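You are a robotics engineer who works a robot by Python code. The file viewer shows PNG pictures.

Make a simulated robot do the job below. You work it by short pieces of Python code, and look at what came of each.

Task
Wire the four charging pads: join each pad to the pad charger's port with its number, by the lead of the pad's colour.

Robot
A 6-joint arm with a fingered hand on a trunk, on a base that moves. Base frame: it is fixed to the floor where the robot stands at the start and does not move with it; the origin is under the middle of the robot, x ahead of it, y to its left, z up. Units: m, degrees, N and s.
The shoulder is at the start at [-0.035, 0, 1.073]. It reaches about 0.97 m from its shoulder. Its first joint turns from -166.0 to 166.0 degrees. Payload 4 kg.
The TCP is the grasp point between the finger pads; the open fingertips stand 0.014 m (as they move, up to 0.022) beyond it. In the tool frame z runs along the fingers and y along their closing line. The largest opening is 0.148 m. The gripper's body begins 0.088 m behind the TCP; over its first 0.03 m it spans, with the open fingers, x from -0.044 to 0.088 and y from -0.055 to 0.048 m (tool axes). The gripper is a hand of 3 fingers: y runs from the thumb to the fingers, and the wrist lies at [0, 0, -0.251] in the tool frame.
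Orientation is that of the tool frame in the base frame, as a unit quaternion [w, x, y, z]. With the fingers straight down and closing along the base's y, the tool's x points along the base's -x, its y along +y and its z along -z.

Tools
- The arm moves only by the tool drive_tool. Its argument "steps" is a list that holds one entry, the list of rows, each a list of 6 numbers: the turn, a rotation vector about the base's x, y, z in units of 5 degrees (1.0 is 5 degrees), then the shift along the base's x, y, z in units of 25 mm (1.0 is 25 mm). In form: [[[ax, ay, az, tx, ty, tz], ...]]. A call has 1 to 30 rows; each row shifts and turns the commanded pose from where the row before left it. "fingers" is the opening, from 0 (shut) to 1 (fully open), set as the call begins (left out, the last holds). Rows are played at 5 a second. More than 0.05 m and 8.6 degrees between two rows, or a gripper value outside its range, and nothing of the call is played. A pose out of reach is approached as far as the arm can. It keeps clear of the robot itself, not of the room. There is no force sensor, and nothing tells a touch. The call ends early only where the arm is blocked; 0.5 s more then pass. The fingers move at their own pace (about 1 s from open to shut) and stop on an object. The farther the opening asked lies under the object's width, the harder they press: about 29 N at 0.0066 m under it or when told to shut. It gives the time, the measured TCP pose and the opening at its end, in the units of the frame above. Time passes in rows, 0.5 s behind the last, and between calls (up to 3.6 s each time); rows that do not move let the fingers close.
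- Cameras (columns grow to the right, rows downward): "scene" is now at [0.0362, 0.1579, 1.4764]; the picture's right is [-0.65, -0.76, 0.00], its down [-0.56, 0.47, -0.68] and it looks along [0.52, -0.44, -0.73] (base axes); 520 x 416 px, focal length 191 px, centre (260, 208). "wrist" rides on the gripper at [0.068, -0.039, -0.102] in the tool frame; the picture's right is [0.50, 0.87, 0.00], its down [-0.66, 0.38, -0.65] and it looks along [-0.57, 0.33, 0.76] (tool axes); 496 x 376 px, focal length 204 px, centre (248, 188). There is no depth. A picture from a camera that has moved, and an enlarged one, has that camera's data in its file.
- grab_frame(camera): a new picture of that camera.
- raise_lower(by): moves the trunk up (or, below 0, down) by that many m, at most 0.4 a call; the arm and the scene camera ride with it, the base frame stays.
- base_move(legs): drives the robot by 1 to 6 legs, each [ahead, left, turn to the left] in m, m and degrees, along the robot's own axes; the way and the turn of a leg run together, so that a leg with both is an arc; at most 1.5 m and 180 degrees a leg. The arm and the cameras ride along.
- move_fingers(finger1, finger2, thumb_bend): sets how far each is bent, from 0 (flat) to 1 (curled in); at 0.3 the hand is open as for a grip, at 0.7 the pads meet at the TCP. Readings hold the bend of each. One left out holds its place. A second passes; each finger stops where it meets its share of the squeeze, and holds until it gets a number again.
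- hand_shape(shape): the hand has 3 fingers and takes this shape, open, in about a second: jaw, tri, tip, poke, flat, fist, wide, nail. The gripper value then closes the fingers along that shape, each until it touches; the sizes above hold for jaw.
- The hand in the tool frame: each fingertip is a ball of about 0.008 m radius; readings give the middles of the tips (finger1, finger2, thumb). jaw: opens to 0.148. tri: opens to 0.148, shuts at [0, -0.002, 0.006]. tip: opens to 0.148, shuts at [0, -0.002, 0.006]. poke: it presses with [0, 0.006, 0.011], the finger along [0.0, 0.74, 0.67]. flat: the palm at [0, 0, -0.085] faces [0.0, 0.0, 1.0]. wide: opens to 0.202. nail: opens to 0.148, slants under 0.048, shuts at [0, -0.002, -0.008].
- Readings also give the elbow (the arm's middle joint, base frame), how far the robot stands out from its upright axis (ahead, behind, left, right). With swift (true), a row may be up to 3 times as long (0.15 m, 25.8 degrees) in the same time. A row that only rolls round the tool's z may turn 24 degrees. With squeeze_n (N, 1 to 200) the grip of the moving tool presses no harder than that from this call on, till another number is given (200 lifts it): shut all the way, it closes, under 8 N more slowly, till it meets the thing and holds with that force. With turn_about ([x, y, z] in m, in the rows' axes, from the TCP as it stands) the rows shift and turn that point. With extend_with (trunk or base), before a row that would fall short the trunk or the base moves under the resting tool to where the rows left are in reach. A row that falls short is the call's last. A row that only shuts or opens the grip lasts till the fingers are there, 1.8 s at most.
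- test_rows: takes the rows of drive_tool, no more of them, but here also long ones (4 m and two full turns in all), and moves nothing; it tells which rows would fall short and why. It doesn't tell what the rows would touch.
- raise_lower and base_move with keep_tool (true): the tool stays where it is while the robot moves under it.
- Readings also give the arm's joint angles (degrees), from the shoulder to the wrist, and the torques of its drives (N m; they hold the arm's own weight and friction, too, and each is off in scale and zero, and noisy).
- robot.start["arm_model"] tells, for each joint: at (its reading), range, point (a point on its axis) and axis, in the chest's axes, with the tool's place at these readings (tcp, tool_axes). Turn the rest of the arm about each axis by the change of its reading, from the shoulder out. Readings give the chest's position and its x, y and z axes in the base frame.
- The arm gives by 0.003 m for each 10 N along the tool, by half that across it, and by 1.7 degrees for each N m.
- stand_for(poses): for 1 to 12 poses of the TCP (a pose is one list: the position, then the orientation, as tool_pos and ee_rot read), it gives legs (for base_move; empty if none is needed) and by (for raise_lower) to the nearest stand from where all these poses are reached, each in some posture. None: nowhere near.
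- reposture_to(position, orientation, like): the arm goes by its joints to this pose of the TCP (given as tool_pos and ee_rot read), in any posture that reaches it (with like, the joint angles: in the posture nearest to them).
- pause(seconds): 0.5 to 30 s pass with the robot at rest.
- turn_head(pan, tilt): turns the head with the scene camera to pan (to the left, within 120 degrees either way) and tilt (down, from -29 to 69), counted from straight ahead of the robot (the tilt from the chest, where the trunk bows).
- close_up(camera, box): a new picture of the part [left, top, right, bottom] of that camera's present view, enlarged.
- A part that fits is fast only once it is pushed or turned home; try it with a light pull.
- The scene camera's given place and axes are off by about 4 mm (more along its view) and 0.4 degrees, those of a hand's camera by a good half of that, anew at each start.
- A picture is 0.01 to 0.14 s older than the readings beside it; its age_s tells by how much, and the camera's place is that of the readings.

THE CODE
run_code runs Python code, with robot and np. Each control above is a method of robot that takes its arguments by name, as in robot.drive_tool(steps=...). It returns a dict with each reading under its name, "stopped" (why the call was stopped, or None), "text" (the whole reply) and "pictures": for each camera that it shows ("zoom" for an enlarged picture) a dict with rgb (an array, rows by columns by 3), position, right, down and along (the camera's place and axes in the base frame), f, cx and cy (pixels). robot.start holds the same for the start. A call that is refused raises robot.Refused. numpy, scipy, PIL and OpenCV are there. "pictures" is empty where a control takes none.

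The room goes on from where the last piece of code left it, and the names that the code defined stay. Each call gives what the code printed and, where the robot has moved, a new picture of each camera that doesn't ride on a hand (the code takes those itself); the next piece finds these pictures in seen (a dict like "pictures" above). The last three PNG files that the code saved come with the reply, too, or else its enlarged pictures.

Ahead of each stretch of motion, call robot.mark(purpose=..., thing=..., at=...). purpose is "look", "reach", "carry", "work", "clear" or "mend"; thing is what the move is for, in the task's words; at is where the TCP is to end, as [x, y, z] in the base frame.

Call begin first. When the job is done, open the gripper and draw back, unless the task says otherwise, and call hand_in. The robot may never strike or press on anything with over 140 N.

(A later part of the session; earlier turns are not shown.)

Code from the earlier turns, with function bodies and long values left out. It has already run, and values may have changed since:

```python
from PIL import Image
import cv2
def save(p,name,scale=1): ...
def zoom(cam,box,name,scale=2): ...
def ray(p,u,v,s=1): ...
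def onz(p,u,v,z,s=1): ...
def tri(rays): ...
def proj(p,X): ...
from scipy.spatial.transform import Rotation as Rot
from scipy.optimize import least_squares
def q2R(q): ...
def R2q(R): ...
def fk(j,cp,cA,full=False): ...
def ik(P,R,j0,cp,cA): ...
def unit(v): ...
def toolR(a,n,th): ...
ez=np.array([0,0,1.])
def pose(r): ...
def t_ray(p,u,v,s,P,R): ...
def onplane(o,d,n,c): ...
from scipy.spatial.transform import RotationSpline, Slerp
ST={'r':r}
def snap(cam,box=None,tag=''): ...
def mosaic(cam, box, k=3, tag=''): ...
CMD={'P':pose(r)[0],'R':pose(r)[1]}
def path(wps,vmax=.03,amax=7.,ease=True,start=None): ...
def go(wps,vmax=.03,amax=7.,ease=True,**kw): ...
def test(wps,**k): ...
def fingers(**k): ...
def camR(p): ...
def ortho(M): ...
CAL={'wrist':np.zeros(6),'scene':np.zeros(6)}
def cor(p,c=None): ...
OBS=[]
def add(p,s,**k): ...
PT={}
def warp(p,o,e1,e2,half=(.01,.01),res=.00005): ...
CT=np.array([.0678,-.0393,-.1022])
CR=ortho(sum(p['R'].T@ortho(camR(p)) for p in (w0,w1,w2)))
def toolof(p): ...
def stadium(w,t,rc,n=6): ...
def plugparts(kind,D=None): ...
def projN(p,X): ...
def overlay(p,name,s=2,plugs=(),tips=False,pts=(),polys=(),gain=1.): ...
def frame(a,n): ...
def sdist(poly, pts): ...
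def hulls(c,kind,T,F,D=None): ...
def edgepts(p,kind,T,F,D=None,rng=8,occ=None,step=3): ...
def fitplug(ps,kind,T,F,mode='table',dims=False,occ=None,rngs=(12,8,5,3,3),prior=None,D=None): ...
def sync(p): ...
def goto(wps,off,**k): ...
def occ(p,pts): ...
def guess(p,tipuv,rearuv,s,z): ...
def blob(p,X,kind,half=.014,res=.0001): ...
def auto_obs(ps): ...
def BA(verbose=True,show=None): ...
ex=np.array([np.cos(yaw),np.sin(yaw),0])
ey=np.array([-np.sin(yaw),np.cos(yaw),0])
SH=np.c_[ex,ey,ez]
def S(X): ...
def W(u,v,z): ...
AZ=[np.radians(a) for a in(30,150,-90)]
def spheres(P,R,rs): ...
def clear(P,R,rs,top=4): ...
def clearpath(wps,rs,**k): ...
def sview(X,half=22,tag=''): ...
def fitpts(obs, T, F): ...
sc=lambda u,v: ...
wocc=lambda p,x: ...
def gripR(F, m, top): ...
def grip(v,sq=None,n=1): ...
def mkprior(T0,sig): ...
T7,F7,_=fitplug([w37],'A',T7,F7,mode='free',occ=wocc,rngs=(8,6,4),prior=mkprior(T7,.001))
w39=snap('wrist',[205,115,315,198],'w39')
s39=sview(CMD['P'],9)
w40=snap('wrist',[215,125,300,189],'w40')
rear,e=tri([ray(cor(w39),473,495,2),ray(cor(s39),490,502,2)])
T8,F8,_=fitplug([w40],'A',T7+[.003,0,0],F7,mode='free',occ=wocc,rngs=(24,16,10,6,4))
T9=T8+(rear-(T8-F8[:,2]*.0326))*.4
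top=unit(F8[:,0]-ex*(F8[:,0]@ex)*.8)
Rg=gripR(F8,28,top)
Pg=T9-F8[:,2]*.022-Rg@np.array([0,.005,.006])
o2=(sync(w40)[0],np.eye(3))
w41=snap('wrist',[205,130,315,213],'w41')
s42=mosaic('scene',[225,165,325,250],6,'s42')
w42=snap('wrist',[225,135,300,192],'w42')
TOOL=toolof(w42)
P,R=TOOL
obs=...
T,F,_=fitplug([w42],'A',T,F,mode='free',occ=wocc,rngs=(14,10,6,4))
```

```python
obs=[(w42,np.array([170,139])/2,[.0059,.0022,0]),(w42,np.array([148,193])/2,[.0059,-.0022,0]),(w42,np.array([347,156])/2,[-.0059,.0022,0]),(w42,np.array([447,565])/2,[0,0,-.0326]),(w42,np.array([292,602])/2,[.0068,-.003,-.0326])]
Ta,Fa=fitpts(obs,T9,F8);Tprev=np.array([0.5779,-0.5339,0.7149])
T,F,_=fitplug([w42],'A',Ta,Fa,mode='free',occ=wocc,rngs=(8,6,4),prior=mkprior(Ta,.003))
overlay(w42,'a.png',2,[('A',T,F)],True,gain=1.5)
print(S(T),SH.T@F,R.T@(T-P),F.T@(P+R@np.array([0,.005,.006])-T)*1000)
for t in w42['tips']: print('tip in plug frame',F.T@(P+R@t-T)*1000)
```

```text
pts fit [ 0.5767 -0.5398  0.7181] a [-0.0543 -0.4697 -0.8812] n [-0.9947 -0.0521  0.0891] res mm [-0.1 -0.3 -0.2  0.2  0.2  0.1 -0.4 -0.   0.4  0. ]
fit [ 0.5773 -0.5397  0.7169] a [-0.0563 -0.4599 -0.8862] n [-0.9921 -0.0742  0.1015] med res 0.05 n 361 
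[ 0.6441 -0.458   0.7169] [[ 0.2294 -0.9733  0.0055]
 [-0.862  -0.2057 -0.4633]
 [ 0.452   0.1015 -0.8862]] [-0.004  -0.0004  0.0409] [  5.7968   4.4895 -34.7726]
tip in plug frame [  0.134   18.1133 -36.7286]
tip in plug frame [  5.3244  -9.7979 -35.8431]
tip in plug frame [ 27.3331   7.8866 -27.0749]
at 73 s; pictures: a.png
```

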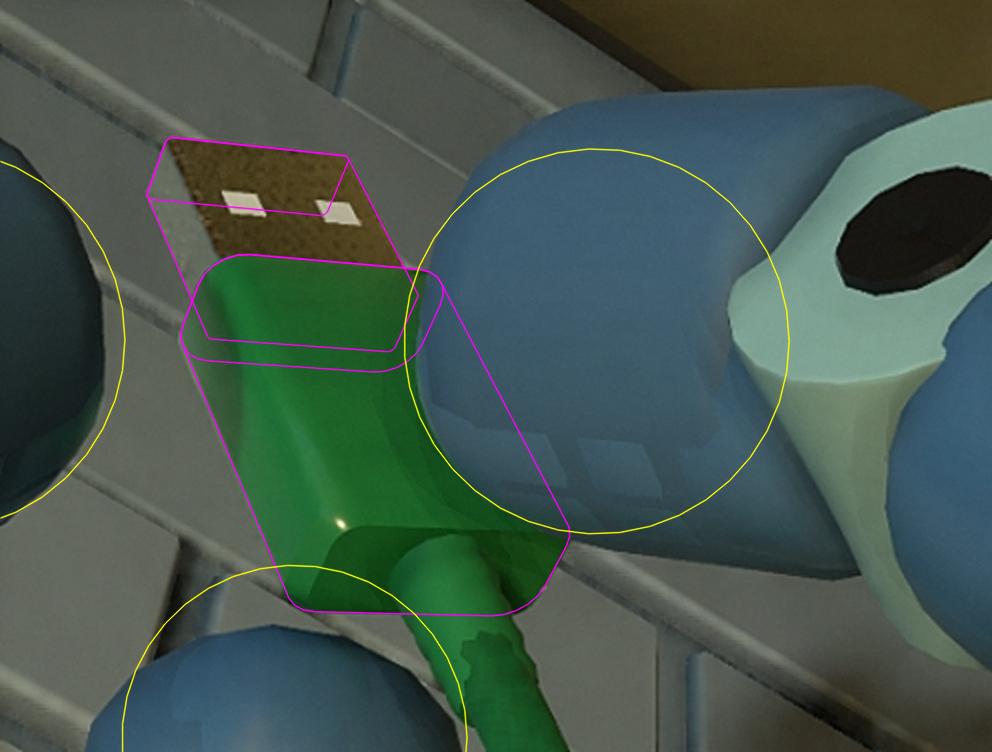

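```python
T9=W(.6435,-.4565,.7175);F8=ortho(F+frame([-.0464,-.4073,-.9121],[-.9983,-.0136,.0568]))
top=unit(F8[:,0]-ex*(F8[:,0]@ex)*.7)
Rg=gripR(F8,21,top);Pg=T9-F8[:,2]*.022-Rg@np.array([0,.005,.006]);print(S(Pg),S(CMD['P']),clear(Pg,Rg,[.027,.027,.027],2))
o2=(sync(w42)[0],np.eye(3));print(o2)
r=goto([(CMD['P']-o2[0]+ex*.002+[0,0,.001],CMD['R']),(Pg,Rg)],o2,vmax=.0035,amax=2,fingers=.25)
w43=snap('wrist',[205,130,315,213],'w43');TOOL=toolof(w43);P,R=TOOL
T,F,_=fitplug([w43],'A',T9,F8,mode='free',occ=wocc,rngs=(24,16,10,6,4),prior=mkprior(T9,.003))
overlay(w43,'a.png',2,[('A',T,F)],True,gain=1.5)
q=F.T@(P+R@np.array([0,.005,.006])-T)*1000;print(R.T@(T-P),q)
if np.abs(q-[0,0,-22]).max()<3.5 and np.degrees(Rot.from_matrix(F@F8.T).magnitude())<15:
    r=grip(0,6)
    w44=snap('wrist',[205,130,315,213],'w44');overlay(w44,'b.png',2,[],True,gain=1.5)
```

```text
[ 0.6437 -0.4513  0.7437] [ 0.6426 -0.4514  0.7565] [(np.float64(3.1), 'mj1', 'shelf'), (np.float64(7.8), 'mj0', 'shelf')]
(array([ 0.0015,  0.0003, -0.001 ]), array([[1., 0., 0.],
       [0., 1., 0.],
       [0., 0., 1.]]))
rows 7 t 74.8 pos [ 0.5791 -0.5332  0.742 ] err mm [-0.3 -0.4 -0.7] deg [-0.56  0.07  0.16] j [40.7, 60.3, 0.0, 61.4, 1.8, 48.8, -127.0] tq [3.15, -23.93, 0.32, -6.75, -0.08, -0.11, 0.03] bend [0.6, 0.6, 0.6] tips [[0.0234, 0.0133, 0.0053], [-0.0229, 0.0131, 0.0056], [-0.0001, -0.0268, 0.0057]]
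fit [ 0.5766 -0.5403  0.7167] a [-0.0483 -0.4705 -0.8811] n [-0.9888 -0.1019  0.1086] med res 0.09 n 374 
[ 0.001  -0.0058  0.026 ] [ -1.9555  -1.5014 -22.684 ]
None t 76.5 pos [0.5792, -0.5332, 0.7419] width 0.0062 bend [0.69, 0.69, 0.68] tips [[0.0099, 0.0045, 0.0057], [-0.0088, 0.0046, 0.0054], [0.0007, -0.0096, 0.0047]] tq [3.38, -24.33, 0.32, -6.66, -0.06, -0.13, 0.01]
at 77 s; pictures: scene, a.png, b.png
```

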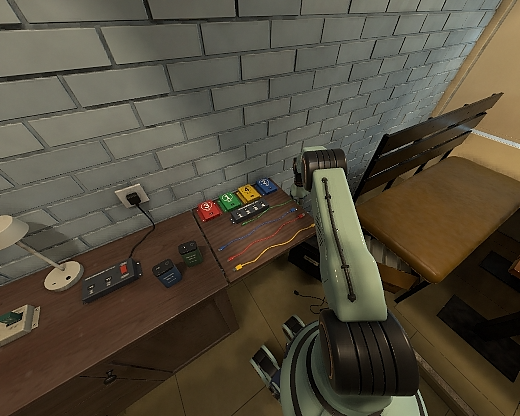

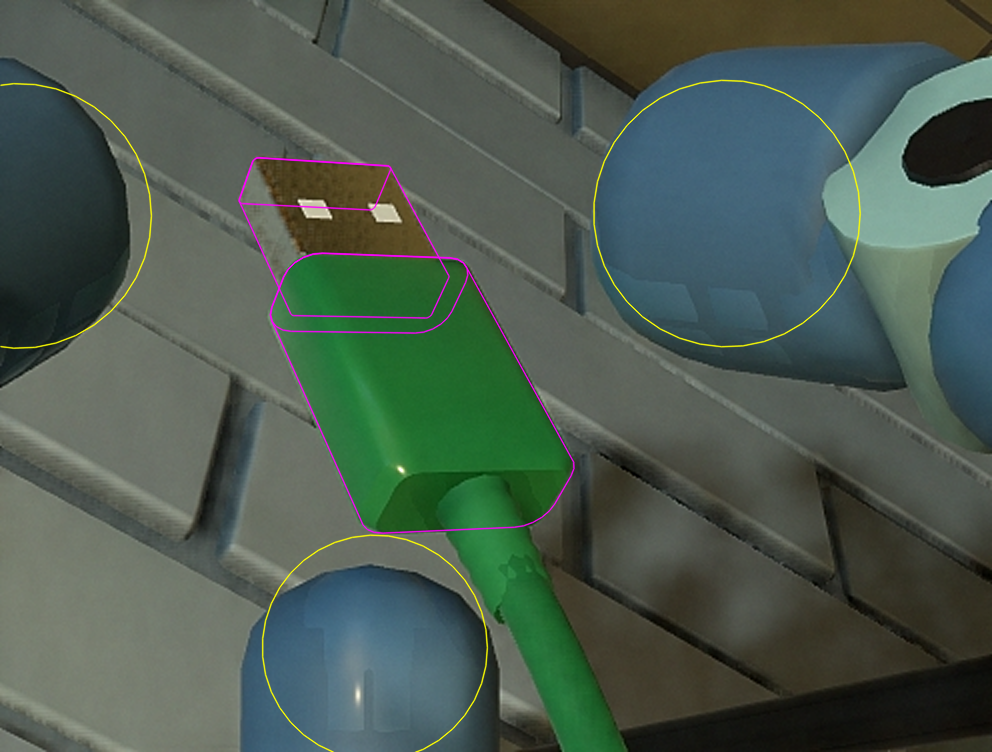

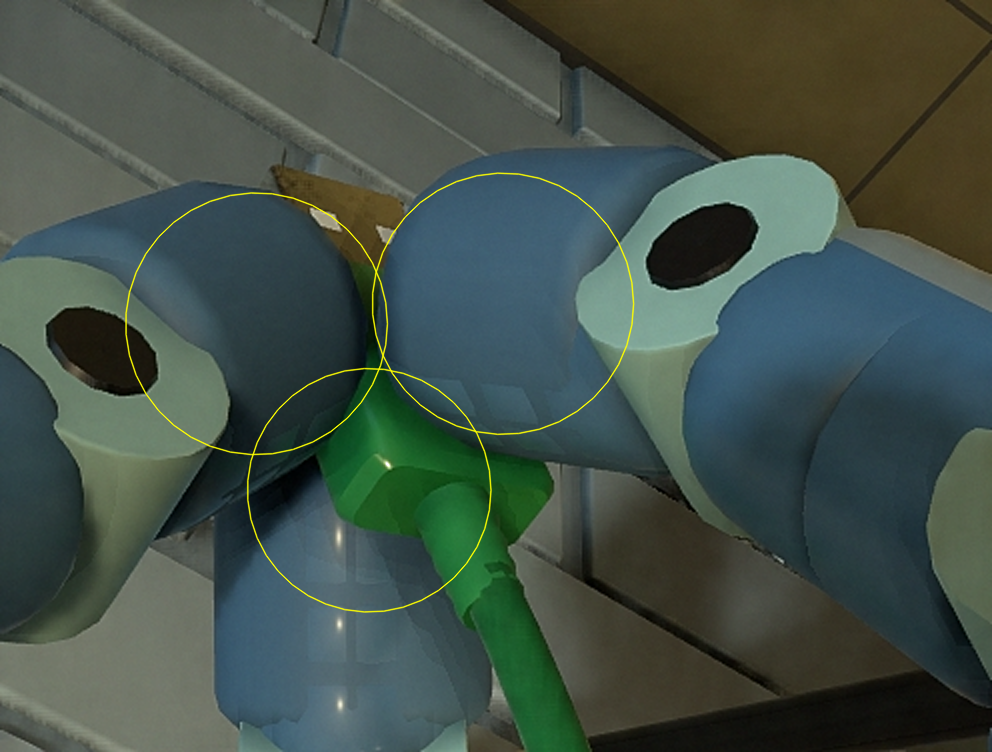

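```python
w45=snap('wrist',[225,140,287,187],'w45');w46=snap('wrist',[225,160,307,222],'w46');TOOL=toolof(w45);P,R=TOOL
def capocc(p,pts):
    # hidden by the caps of finger 1 and the thumb (blue-grey colour next to the point)
    if p['cam']!='wrist': return np.zeros(len(pts),bool)
    P_,R_=toolof(p);c=cor(p);m=np.zeros(len(pts),bool)
    for k in (0,2):
        t=p['tips'][k];e=np.array([np.cos(AZ[k]),np.sin(AZ[k]),0]);d=unit(-e*.6+ez*.8)
        for s_,rad in ((.002,.0082),(.006,.0100),(.012,.0108),(.02,.012)):
            X=P_+R_@(t-d*s_);m|=np.linalg.norm(pts-projN(c,X),axis=1)<rad*c['f']/np.linalg.norm(X-c['position'])
    return m
obs=[(w44,np.array([272,167])/2,[.0059,.0022,0]),(w44,np.array([402,200])/2,[-.0059,.0022,0]),(w44,np.array([452,510])/2,[0,0,-.0326]),(w44,np.array([552,485])/2,[-.007,.003,-.0326]),(w44,np.array([342,512])/2,[.007,-.003,-.0326])]
Ta,Fa=fitpts(obs,T,F)
Tq,Fq,_=fitplug([w45,w46],'A',Ta,Fa,mode='free',occ=capocc,rngs=(10,6,4),prior=mkprior(T,.003))
overlay(w45,'a.png',2,[('A',Tq,Fq)],gain=1.5);overlay(w46,'b.png',2,[('A',Tq,Fq)],gain=1.5)
print(R.T@(Tq-P),R.T@Fq)
for t in w45['tips']: print('tip in plug frame',Fq.T@(P+R@t-Tq)*1000)
```

```text
pts fit [ 0.5789 -0.5386  0.7149] a [-0.0356 -0.3996 -0.916 ] n [-0.9988  0.0444  0.0194] res mm [ 0.1 -0.1 -0.1  0.1 -0.2 -0.5  0.1  0.2  0.   0.4]
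fit [ 0.5783 -0.5387  0.7157] a [-0.0338 -0.3867 -0.9216] n [-0.999   0.0385  0.0205] med res 0.07 n 326 
[-0.0005 -0.0042  0.0268] [[-0.0331  0.9994 -0.0141]
 [-0.9532 -0.0358 -0.3002]
 [-0.3005  0.0035  0.9538]]
tip in plug frame [ -2.2488  10.0286 -22.8909]
tip in plug frame [ -1.6352  -8.6639 -22.9427]
tip in plug frame [ 11.7964   1.3358 -19.4824]
at 77 s; pictures: a.png, b.png
```

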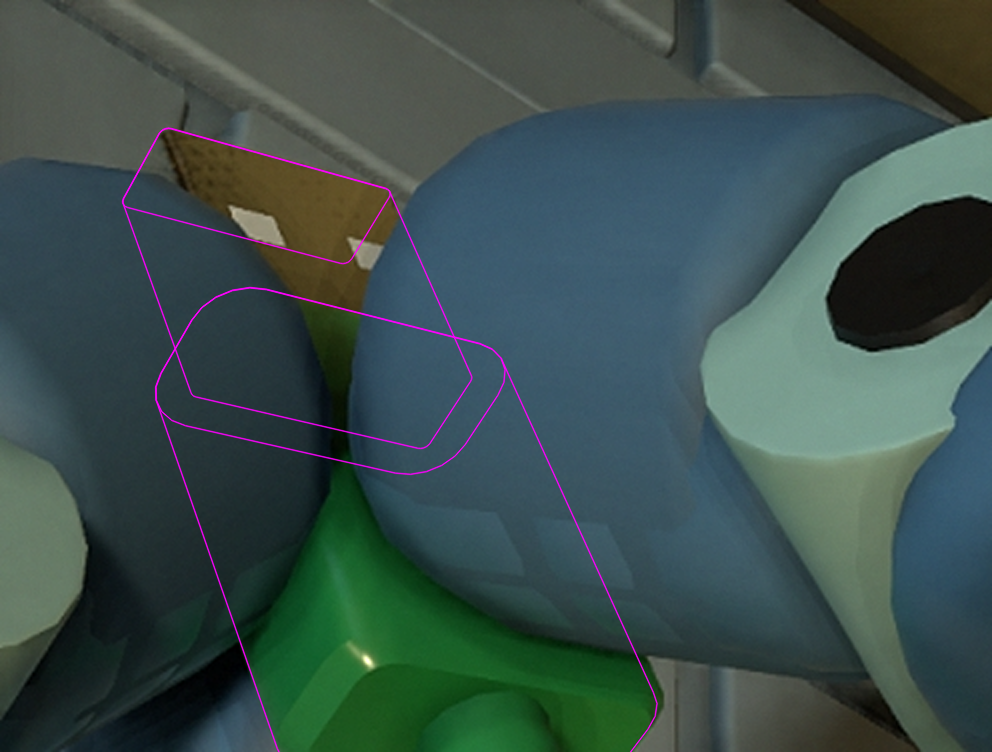

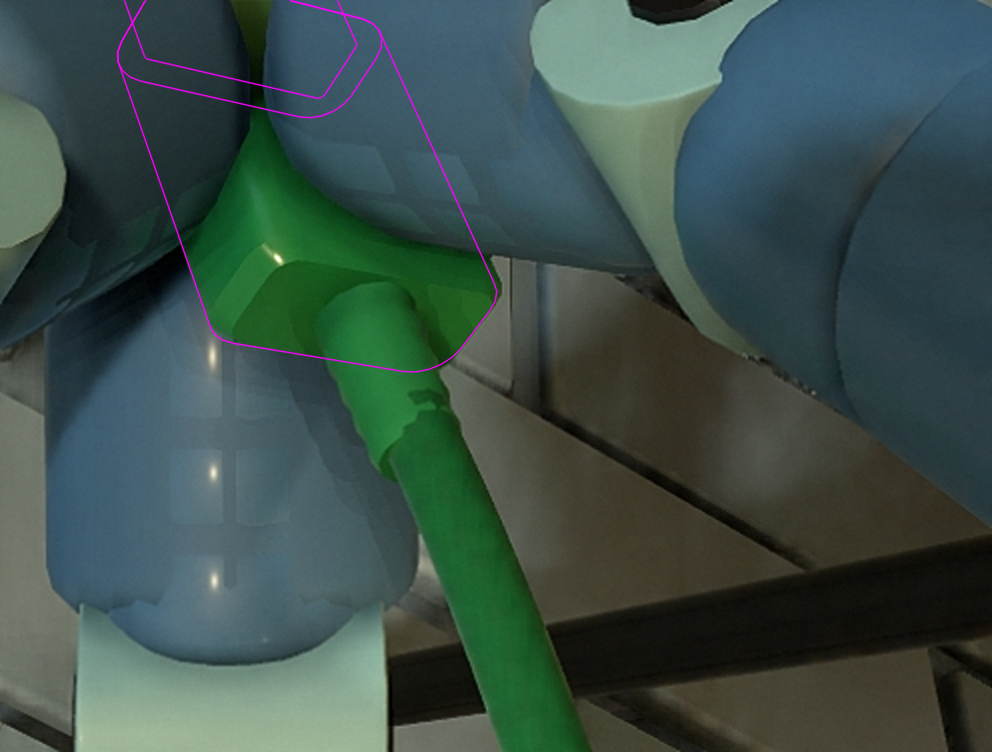

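```python
HT,HF=R.T@(Tq-P),R.T@Fq
FPORT=frame(-ez,-ex)
def toolfor(T,F,HT_=None,HF_=None):
    HT_=HT if HT_ is None else HT_;HF_=HF if HF_ is None else HF_
    R=F@HF_.T;return np.array(T)-R@HT_,R
Pi,Ri=toolfor(PT['p1']+[0,0,.01],FPORT);print(Pi,Ri)
Rc=CMD['R']
Rup=Slerp([0,1],Rot.from_matrix([Rc,Ri]))(.5).as_matrix()
wps=[(CMD['P']-ey*.006+ez*.05,Rc),(W(.64,-.445,.88),Rc),(W(.625,-.31,1.03),Rup),(W(.60,-.19,1.14),Rup),(W(.50,-.16,1.15),Ri),(W(.385,-.15,1.14),Ri)]
test(wps,vmax=.028);print(clearpath(wps,[.011,.011,.011],vmax=.028))
print(ik(Pi,Ri,ST['r']['joint angles'],np.array(ST['r']['chest position']),np.array(ST['r']['chest axes']).T))
```

```text
[ 0.6609 -0.2134  0.8737] [[-0.986   0.1625  0.0365]
 [ 0.1659  0.9399  0.2983]
 [ 0.0141  0.3002 -0.9538]]
26 every row is in reach
fingertips at the last pose, as now bent (base frame): [[0.353, -0.192, 1.135], [0.372, -0.196, 1.135], [0.361, -0.207, 1.132]]
0 [ 0.579 -0.533  0.743] [  41.   60.    0.   61.    2.   49. -127.] 0.0
4 [ 0.576 -0.533  0.846] [  42.   50.    0.   63.    2.   57. -128.] 0.0
8 [ 0.576 -0.485  0.945] [  41.   40.    0.   67.    6.   67. -128.] 0.0
12 [ 0.578 -0.392  1.028] [  37.   28.    0.   73.   11.   75. -124.] 0.0
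16 [ 0.574 -0.3    1.119] [  30.   16.    0.   76.   10.   83. -115.] 0.0
20 [ 0.515 -0.238  1.148] [  31.    5.    0.   89.   17.   84. -115.] 0.0
24 [ 0.397 -0.205  1.145] [  40.  -12.    0.  111.   21.   84. -125.] 0.0
26 [ 0.362 -0.2    1.14 ] [  44.  -16.    0.  116.   21.   84. -129.] 0.0
[(np.float64(5.2), 'mj1', 'shelf', 0), (np.float64(8.0), 'mj1', 'shelf', 1), (np.float64(21.5), 'l1', 'shelf', 2)]
(array([  20.9732,   38.2353,    0.    ,   81.3189,   24.2522,   58.1517,
       -115.3022]), np.float64(3.0861922527888893e-15))
at 77 s; pictures: scene
```

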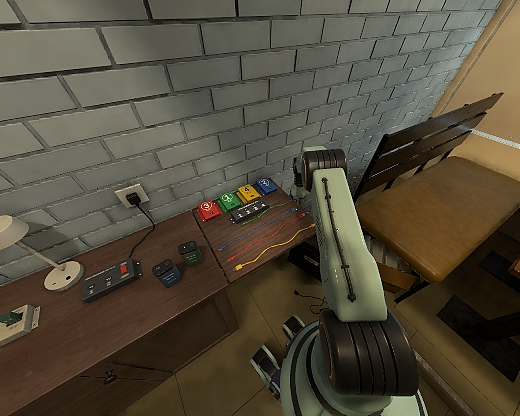

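```python
robot.mark(purpose='carry',thing='green lead, A plug',at=[0.661,-0.213,0.865])
r=go(wps[:4],vmax=.024)
s47=mosaic('scene',[175,120,335,285],5,'s47');save(s47,'a.png',1.2)
w47=snap('wrist',[205,130,315,213],'w47');P,R=toolof(w47);overlay(w47,'b.png',2,[('A',P+R@HT,R@HF)],gain=1.2)
```

```text
rows 22 t 81.3 pos [ 0.5695 -0.2681  1.14  ] err mm [0.2 0.1 0. ] deg [-0.13  0.13 -0.08] j [27.3, 13.2, 0.0, 77.1, 10.0, 84.0, -111.2] tq [2.2, -14.92, 0.36, -7.62, 0.13, 0.02, -0.05] bend [0.69, 0.69, 0.69] tips [[0.0096, 0.0042, 0.0061], [-0.0088, 0.0043, 0.006], [0.0007, -0.0096, 0.0047]]
at 82 s; pictures: scene, a.png, b.png
```

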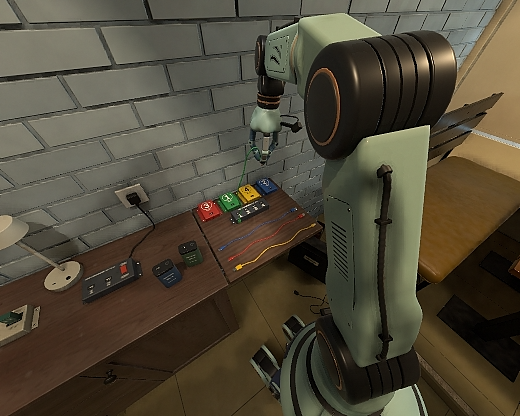

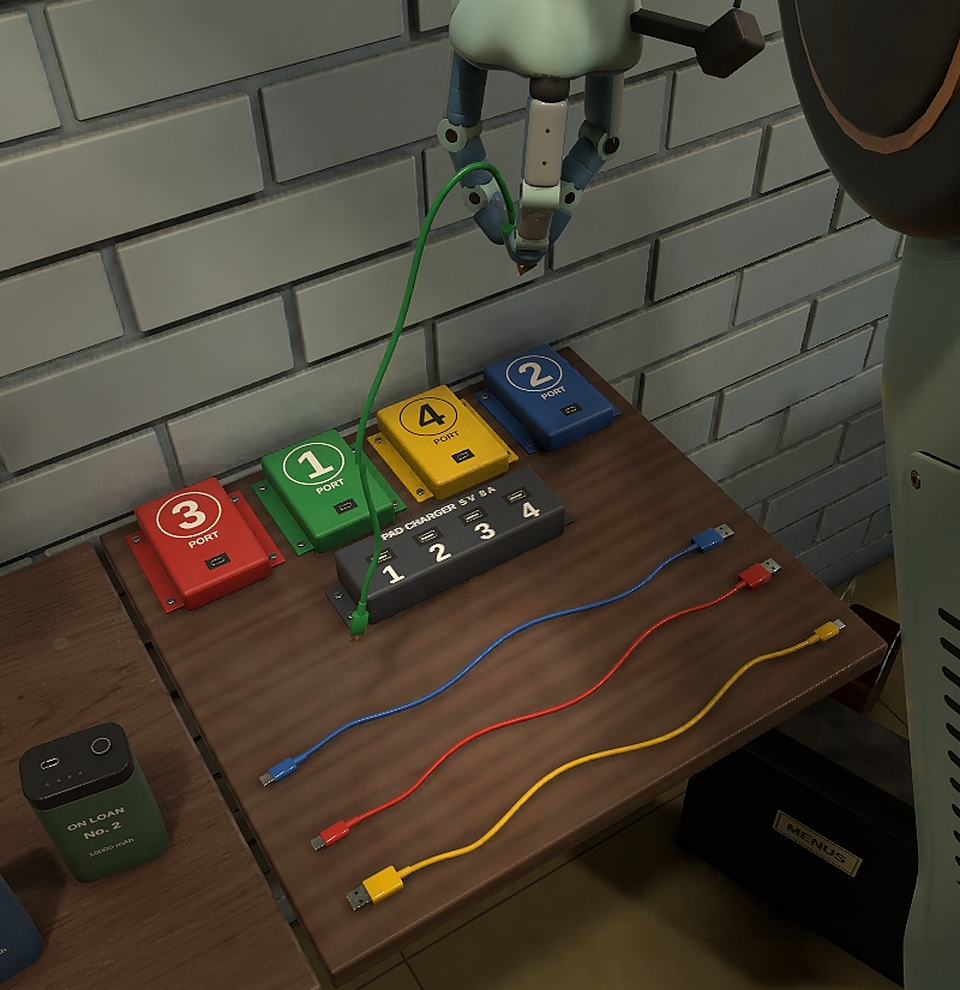

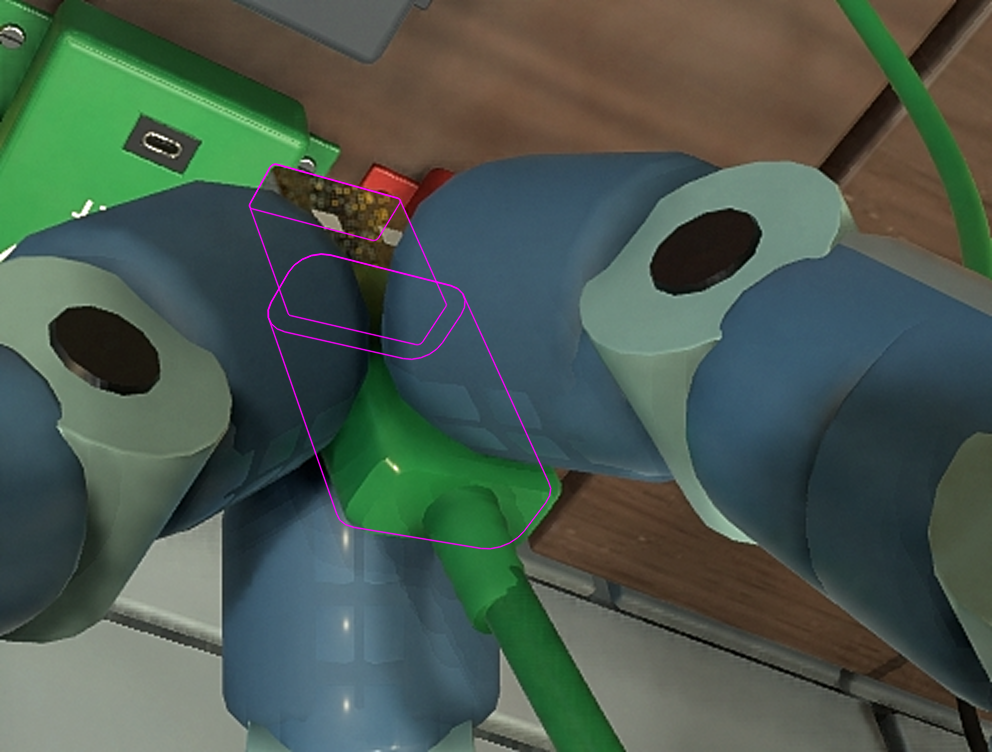

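```python
w48=mosaic('wrist',[0,0,496,376],2,'w48');save(w48,'a.png',1)
P,R=toolof(w48);s48=sview(P,10);overlay(s48,'b.png',2,[('A',P+R@HT,R@HF)],gain=1.3)
s49=mosaic('scene',[215,195,265,245],6,'s49');save(s49,'c.png',3)
```

```text
at 84 s; pictures: a.png, b.png, c.png
```

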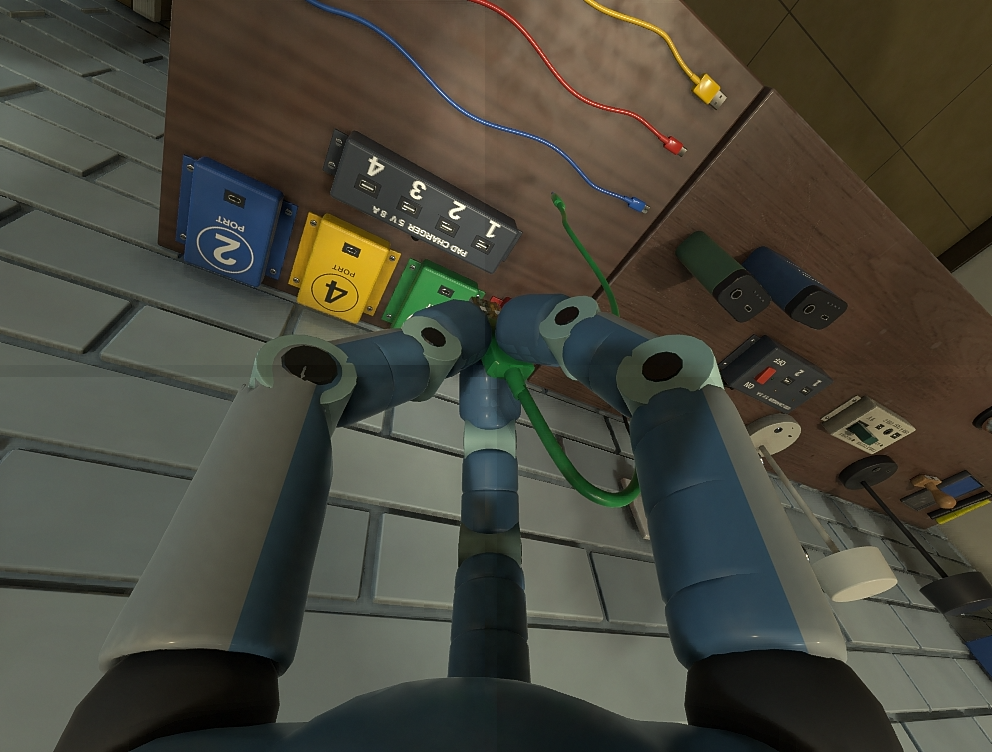

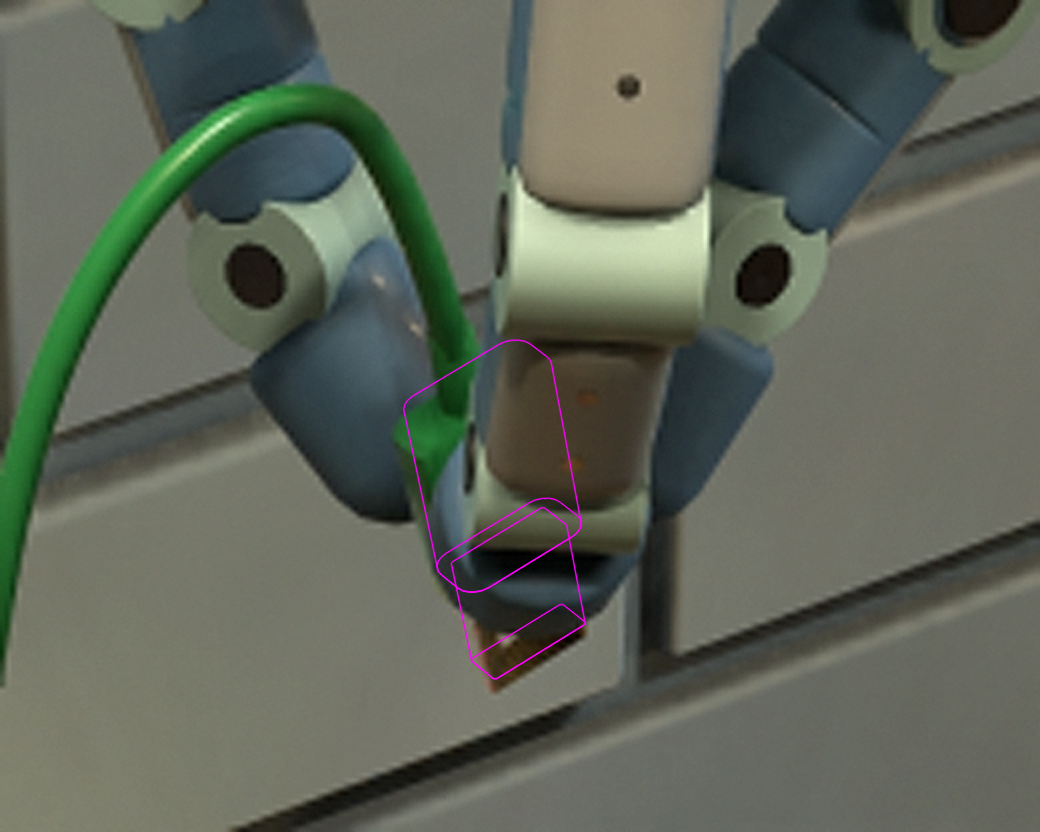

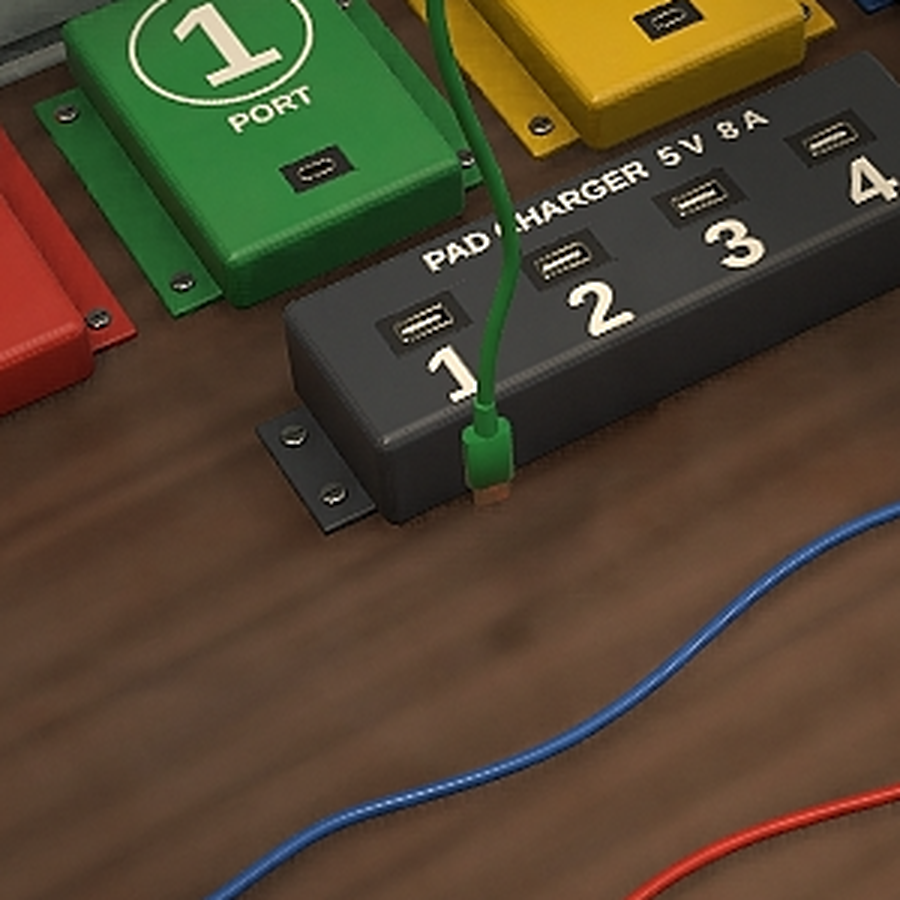

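```python
Ct,e=tri([ray(cor(w48),555,193),ray(cor(s49),490,502,3)]);print(S(Ct),e,S(Ct)-S(P))
w49=mosaic('wrist',[85,55,265,160],6,'w49');auto_obs([w49]);print([o[0] for o in OBS if o[1] is w49]);BA()
```

```text
[ 0.6005 -0.0961  0.869 ] [0.00042362565680925673, 0.0004236256568092449] [-0.0001  0.0937 -0.2707]
['gpad', 'ypad', 'bpad', 'n1', 'n2', 'n3', 'n4']
bpad [ 0.704  -0.4387  0.8242] [0.8 0.6 1.4]
chs1 [ 0.6533 -0.1731  0.8053] [0.6 0.6 1.4]
gCt [ 0.6214 -0.0558  0.8053] [0.5 0.6 1.3]
gpad [ 0.7328 -0.225   0.8242] [0.6 0.5 1.3]
n1 [ 0.6423 -0.206   0.8364] [0.5 0.5 1.3]
n2 [ 0.6374 -0.2457  0.8364] [0.5 0.5 1.3]
n3 [ 0.6324 -0.2852  0.8364] [0.5 0.5 1.3]
n4 [ 0.6264 -0.3257  0.8365] [0.5 0.5 1.3]
p1 [ 0.6619 -0.2094  0.8364] [0.5 0.6 1.3]
p4 [ 0.6449 -0.3282  0.8364] [0.6 0.5 1.3]
rpad [ 0.7472 -0.1181  0.8242] [0.7 0.6 1.4]
ypad [ 0.7184 -0.3319  0.8242] [0.7 0.5 1.3]
wrist [ 1.2761 -0.9149  3.1647] [ 0.1936 -0.0051  0.0881] sd [0.6287 0.615  0.9366] scene [-3.2161  1.11    0.8386] [-0.0312 -0.2261 -0.26  ] rms 0.40472255183433986
at 84 s; pictures: 392_zoom.png, 393_zoom.png, 394_zoom.png
```

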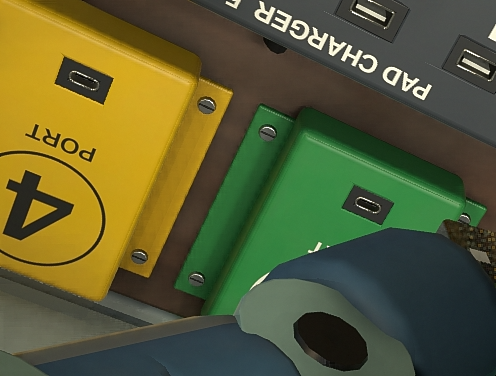

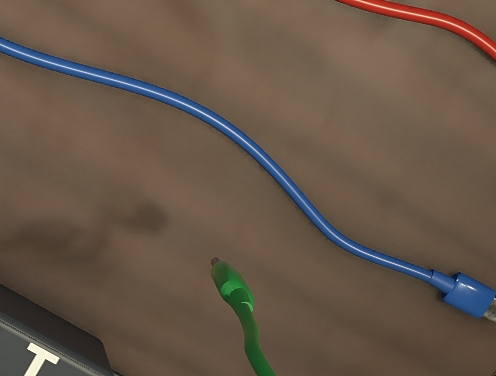

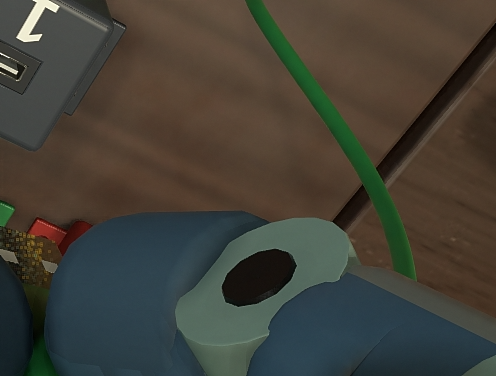

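```python
ZT=.8013
for k in (2,3): PT['p%d'%k]=PT['p1']+(PT['p4']-PT['p1'])*(k-1)/3
def preins(port,F,d):
    P,R=toolfor(port,F);c=P+R@CT;los=unit(c-port);return P+los*d,R,los
Ppre,Ri,los=preins(PT['p1'],FPORT,.02);print(S(Ppre),SH.T@los)
wps=[(W(.50,-.19,1.115),Ri),(W(.40,-.19,1.085),Ri),(W(.385,-.19,1.03),Ri),(W(.40,-.19,.985),Ri),(W(.49,-.17,.985),Ri),(W(.60,-.145,.945),Ri),(Ppre,Ri)]
print(clearpath(wps,[.011]*3,vmax=.02),len(path(wps,vmax=.02)[0]))
r=go(wps,vmax=.02)
s50=mosaic('scene',[175,150,335,295],5,'s50');save(s50,'a.png',1.3)
w50=snap('wrist',[205,115,305,191],'w50');P,R=toolof(w50)
def portpoly(c,kind):
    w_,t_=(.0126,.0053) if kind=='A' else (.0089,.0032)
    return c+np.array([ey*a*w_/2+ex*b*t_/2 for a,b in((1,1),(1,-1),(-1,-1),(-1,1))])
overlay(w50,'b.png',2,[('A',P+R@HT,R@HF)],polys=[portpoly(PT['p1'],'A')],gain=1.3)
```

```text
[ 0.6744 -0.1328  0.8784] [-0.46   -0.4662  0.7557]
[(np.float64(26.3), 'tip2', 'charger', 32), (np.float64(32.8), 'tip2', 'charger', 31), (np.float64(45.5), 'tip2', 'charger', 30)] 32
rows 32 t 91.5 pos [ 0.6527 -0.2212  0.8751] err mm [ 2.   0.2 -3.3] deg [-0.09  0.21 -0.04] j [21.9, 37.4, 0.0, 82.6, 24.2, 58.2, -116.2] tq [2.35, -21.4, 0.31, -5.93, 0.32, -0.01, -0.03] bend [0.69, 0.69, 0.69] tips [[0.009, 0.0059, 0.0054], [-0.0088, 0.0043, 0.006], [0.0007, -0.0096, 0.0047]]
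at 92 s; pictures: scene, a.png, b.png
```

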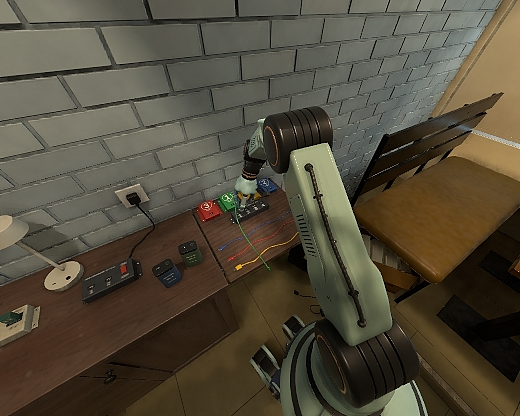

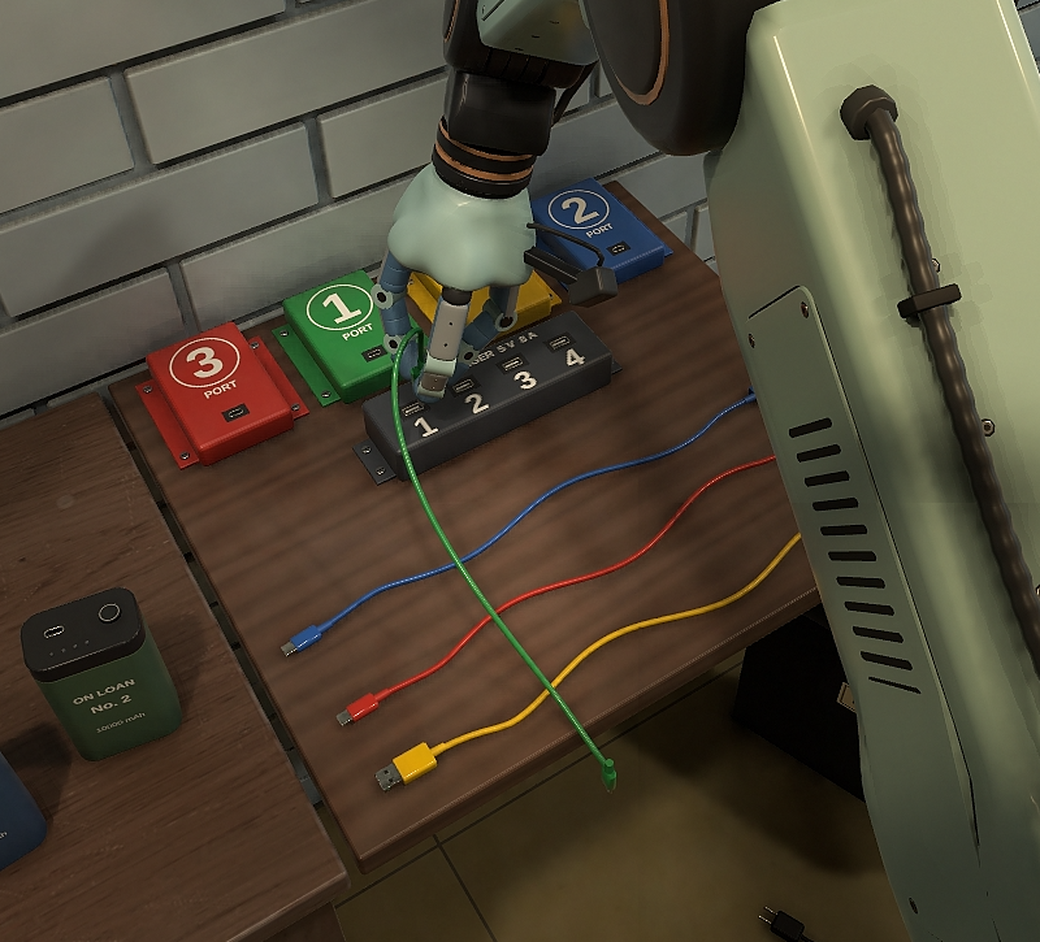

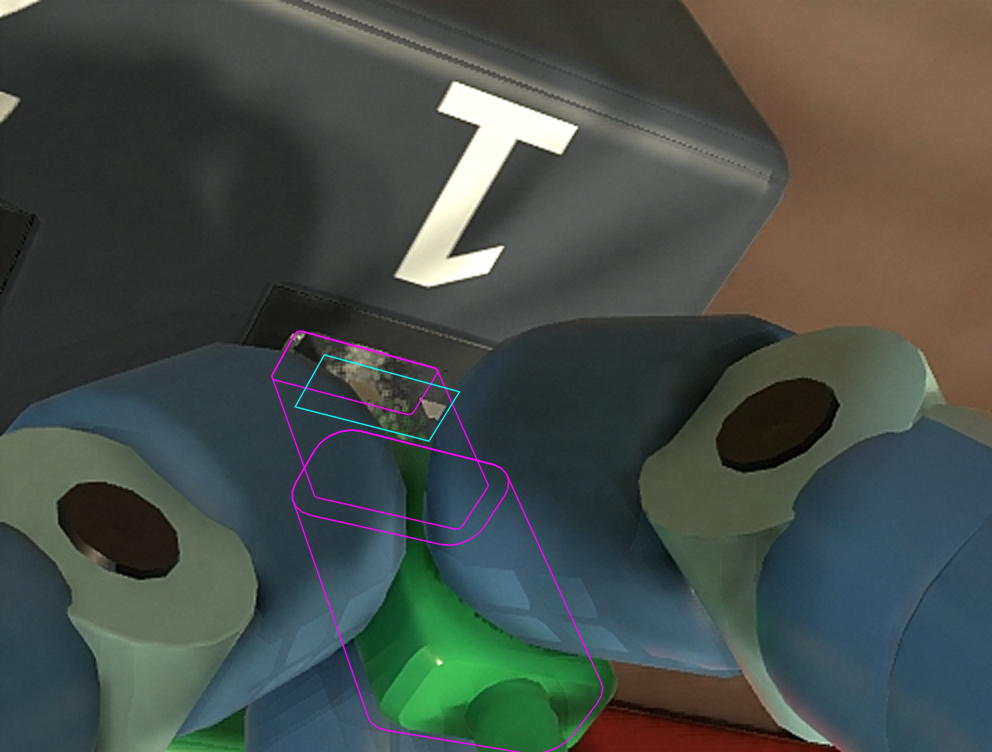

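```python
ims=[]
for k in (1,2,3,4):
    n=blob(w49,PT['n%d'%k],'white')[0];c=PT['p%d'%k]
    im=np.clip(warp(w49,c,-ey,-ex,(.0125,.009),.00005).astype(float)*1.5,0,255).astype(np.uint8)
    g=warp(w49,c,-ey,-ex,(.0125,.009),.00005).astype(np.float32).mean(2)
    # ring template of the metal rim
    yy,xx=(np.mgrid[:200,:340]+.5)*.05;xx-=8.5;yy-=5
    qx,qy=np.abs(xx)-5.8,np.abs(yy)-2.15;d=np.hypot(np.maximum(qx,0),np.maximum(qy,0))+np.minimum(np.maximum(qx,qy),0)-.85
    tm=np.exp(-(d/.3)**2).astype(np.float32)-.5*np.exp(-((d+.6)/.25)**2).astype(np.float32)
    cc=cv2.matchTemplate(np.minimum(g,np.percentile(g,95)),tm,cv2.TM_CCOEFF_NORMED);_,mx,_,loc=cv2.minMaxLoc(cc)
    dx,dy=(loc[0]+170-250)*.00005,(loc[1]+100-180)*.00005
    print(k,round(mx,2),'port',S(c-ey*dx-ex*dy),'port-numeral mm',S(c-ey*dx-ex*dy-n)*1000)
    cx,cy=loc[0]+170,loc[1]+100
    for hw,hh in((126,53),(204,132)): cv2.rectangle(im,(cx-hw,cy-hh),(cx+hw,cy+hh),(0,255,255),1)
    ims.append(im)
Image.fromarray(np.vstack([np.hstack(ims[:2]),np.hstack(ims[2:])])).save('a.png')
w51=mosaic('wrist',[140,70,320,215],6,'w51');save(w51,'b.png',1)
for k in (1,2,3):
    b=blob(w51,PT['n%d'%k],'white');print(b and (S(b[0]-PT['n%d'%k])*1000,b[1:]))
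print(toolof(w51)[0],CMD['P'])
```

```text
1 0.5 port [ 0.6841 -0.1196  0.8364] port-numeral mm [19.3747 -0.7123  0.0063]
2 0.5 port [ 0.6841 -0.1595  0.8364] port-numeral mm [18.9314 -0.7143 -0.0023]
3 0.51 port [ 0.6841 -0.1995  0.8364] port-numeral mm [18.5766 -0.8398 -0.0005]
4 0.55 port [ 0.684  -0.2394  0.8364] port-numeral mm [19.252   0.2709 -0.0098]
(array([ 0.1131, -2.6589,  0.    ]), (10.9, 16.1))
(array([-0.0104, -2.2449,  0.    ]), (11.2, 16.0))
None
[ 0.6512 -0.222   0.8748] [ 0.6507 -0.2214  0.8784]
at 92 s; pictures: a.png, b.png
```

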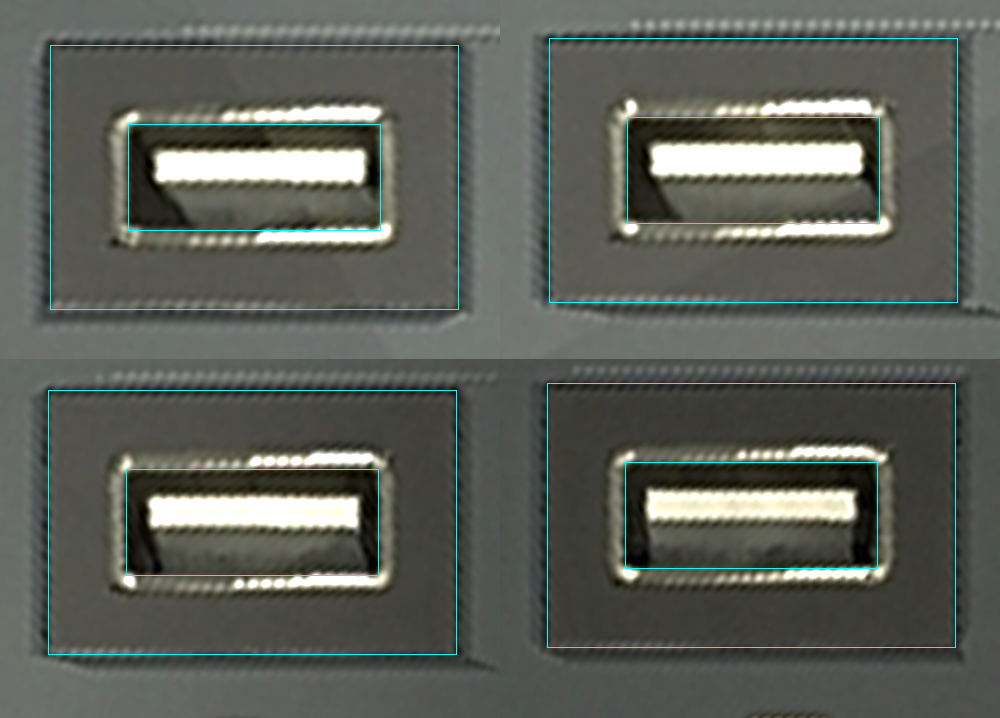

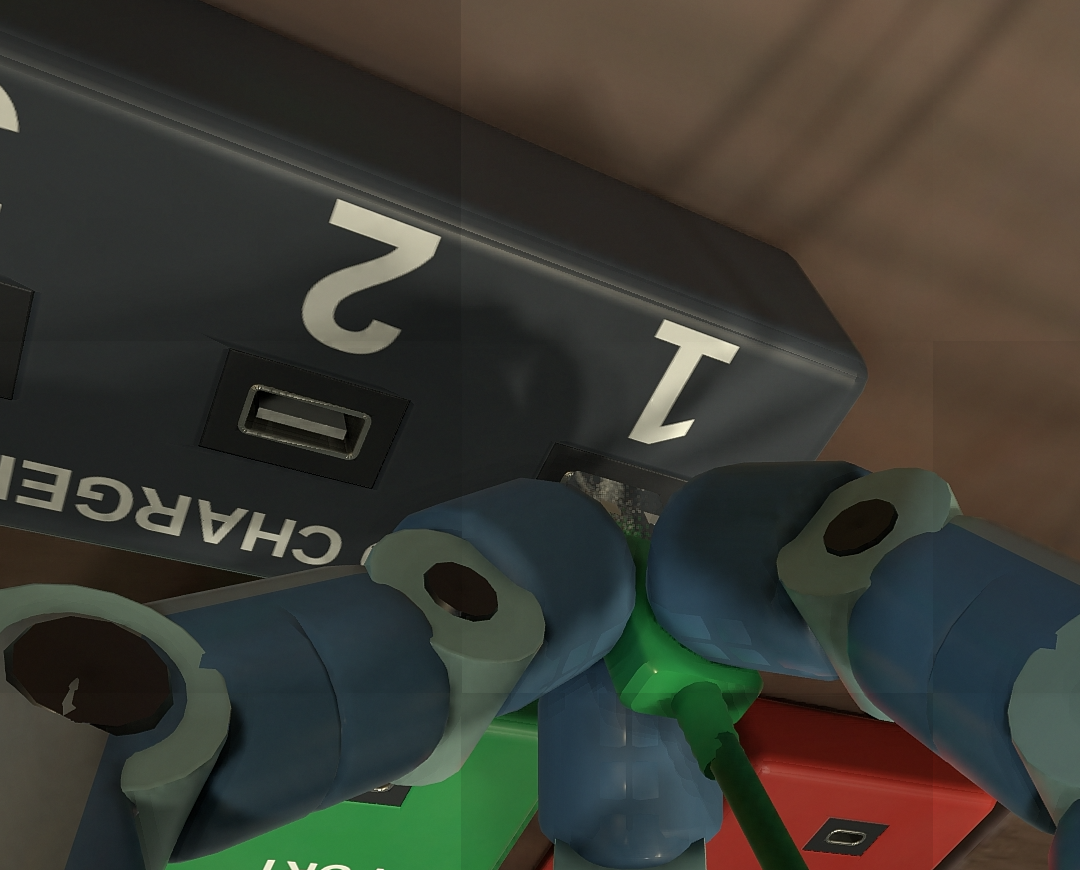

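```python
POFF={1:(19.37,-.71),2:(18.93,-.71),3:(18.58,-.84),4:(19.25,.27)}
for k,(a_,b_) in POFF.items(): PT['p%d'%k]=PT['n%d'%k]+(ex*a_+ey*b_)/1000
FIX={}
def pkey(p): return (p['cam'],)+tuple(np.round(p['position'],4))+tuple(np.round(p['along'],4))
def cor(p,c=None):
    c=CAL[p['cam']] if c is None else c
    Rc=ortho(camR(p));R2=Rc@Rot.from_rotvec(c[3:]).as_matrix();pos=np.array(p['position'])+Rc@c[:3]
    if pkey(p) in FIX:
        d=FIX[pkey(p)];pos=pos+d[:3];R2=Rot.from_rotvec(d[3:]).as_matrix()@R2
    q=dict(p);q.update(position=pos,right=R2[:,0],down=R2[:,1],along=R2[:,2]);return q
def toolof(p):
    R=ortho(camR(p))@CR.T;P=p['position']-R@CT
    if pkey(p) in FIX:
        d=FIX[pkey(p)];Q=Rot.from_rotvec(d[3:]).as_matrix();c=p['position']+ortho(camR(p))@CAL['wrist'][:3];P=c+d[:3]+Q@(P-c);R=Q@R
    return P,R
NW={'n1':11.1,'n2':11.4,'n3':11.6,'n4':12.6}
def locate(p,names=('n1','n2','n3','n4','gpad','ypad','rpad','bpad'),extra=()):
    FIX.pop(pkey(p),None);ob=list(extra)
    for n in names:
        b=blob(p,PT[n],'dark' if 'pad' in n else 'white',res=.00007)
        if not b: continue
        ok=(abs(b[1]-17)<.6 and abs(b[2]-11.1)<.5) if 'pad' in n else (abs(b[2]-16.1)<.6 and abs(b[1]-NW[n])<.6)
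        if ok: ob.append((n,PT[n],proj(cor(p),b[0])))
    if not ob: print('no marks');return
    def f(x):
        FIX[pkey(p)]=x;c=cor(p)
        return np.r_[np.concatenate([(proj(c,X)-uv)/c['f']*np.linalg.norm(X-c['position'])/.0001 for n,X,uv in ob]),x[:3]/.0015,x[3:]/np.radians(.1)]
    s=least_squares(f,np.zeros(6),x_scale=.001);FIX[pkey(p)]=s.x
    print('located by',[o[0] for o in ob],'shift mm',(SH.T@s.x[:3]*1000).round(2),np.degrees(s.x[3:]).round(2),'res',(s.fun[:-6]*.1).round(2))
locate(w51)
w52=snap('wrist',[225,142,275,180],'w52');w53=snap('wrist',[225,160,307,222],'w53');P,R=toolof(w52)
overlay(w52,'a.png',2,[('A',P+R@HT,R@HF)],polys=[portpoly(PT['p1'],'A')],gain=2)
Tq,Fq,_=fitplug([w52,w53],'A',P+R@HT,R@HF,mode='free',occ=capocc,rngs=(12,8,5,4),prior=mkprior(P+R@HT,.001))
overlay(w53,'b.png',2,[('A',Tq,Fq)],gain=1.3);print(R.T@(Tq-P),SH.T@Fq,S(Tq-PT['p1'])*1000)
save(w52,'c.png',2)
```

```text
located by ['n1', 'n2'] shift mm [-0.66  1.8   1.31] [ 0.01 -0.    0.04] res [ 0.03 -0.03 -0.02  0.03]
fit [ 0.6508 -0.2162  0.85  ] a [ 0.0122 -0.0117 -0.9999] n [-0.9891  0.1467 -0.0138] med res 0.07 n 325 
[ 0.0001 -0.0041  0.026 ] [[-0.0137 -0.9998  0.0137]
 [-0.9999  0.0136 -0.01  ]
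 [ 0.0098 -0.0138 -0.9999]] [-9.5215 -8.2135 13.5773]
at 92 s; pictures: a.png, b.png, c.png
```

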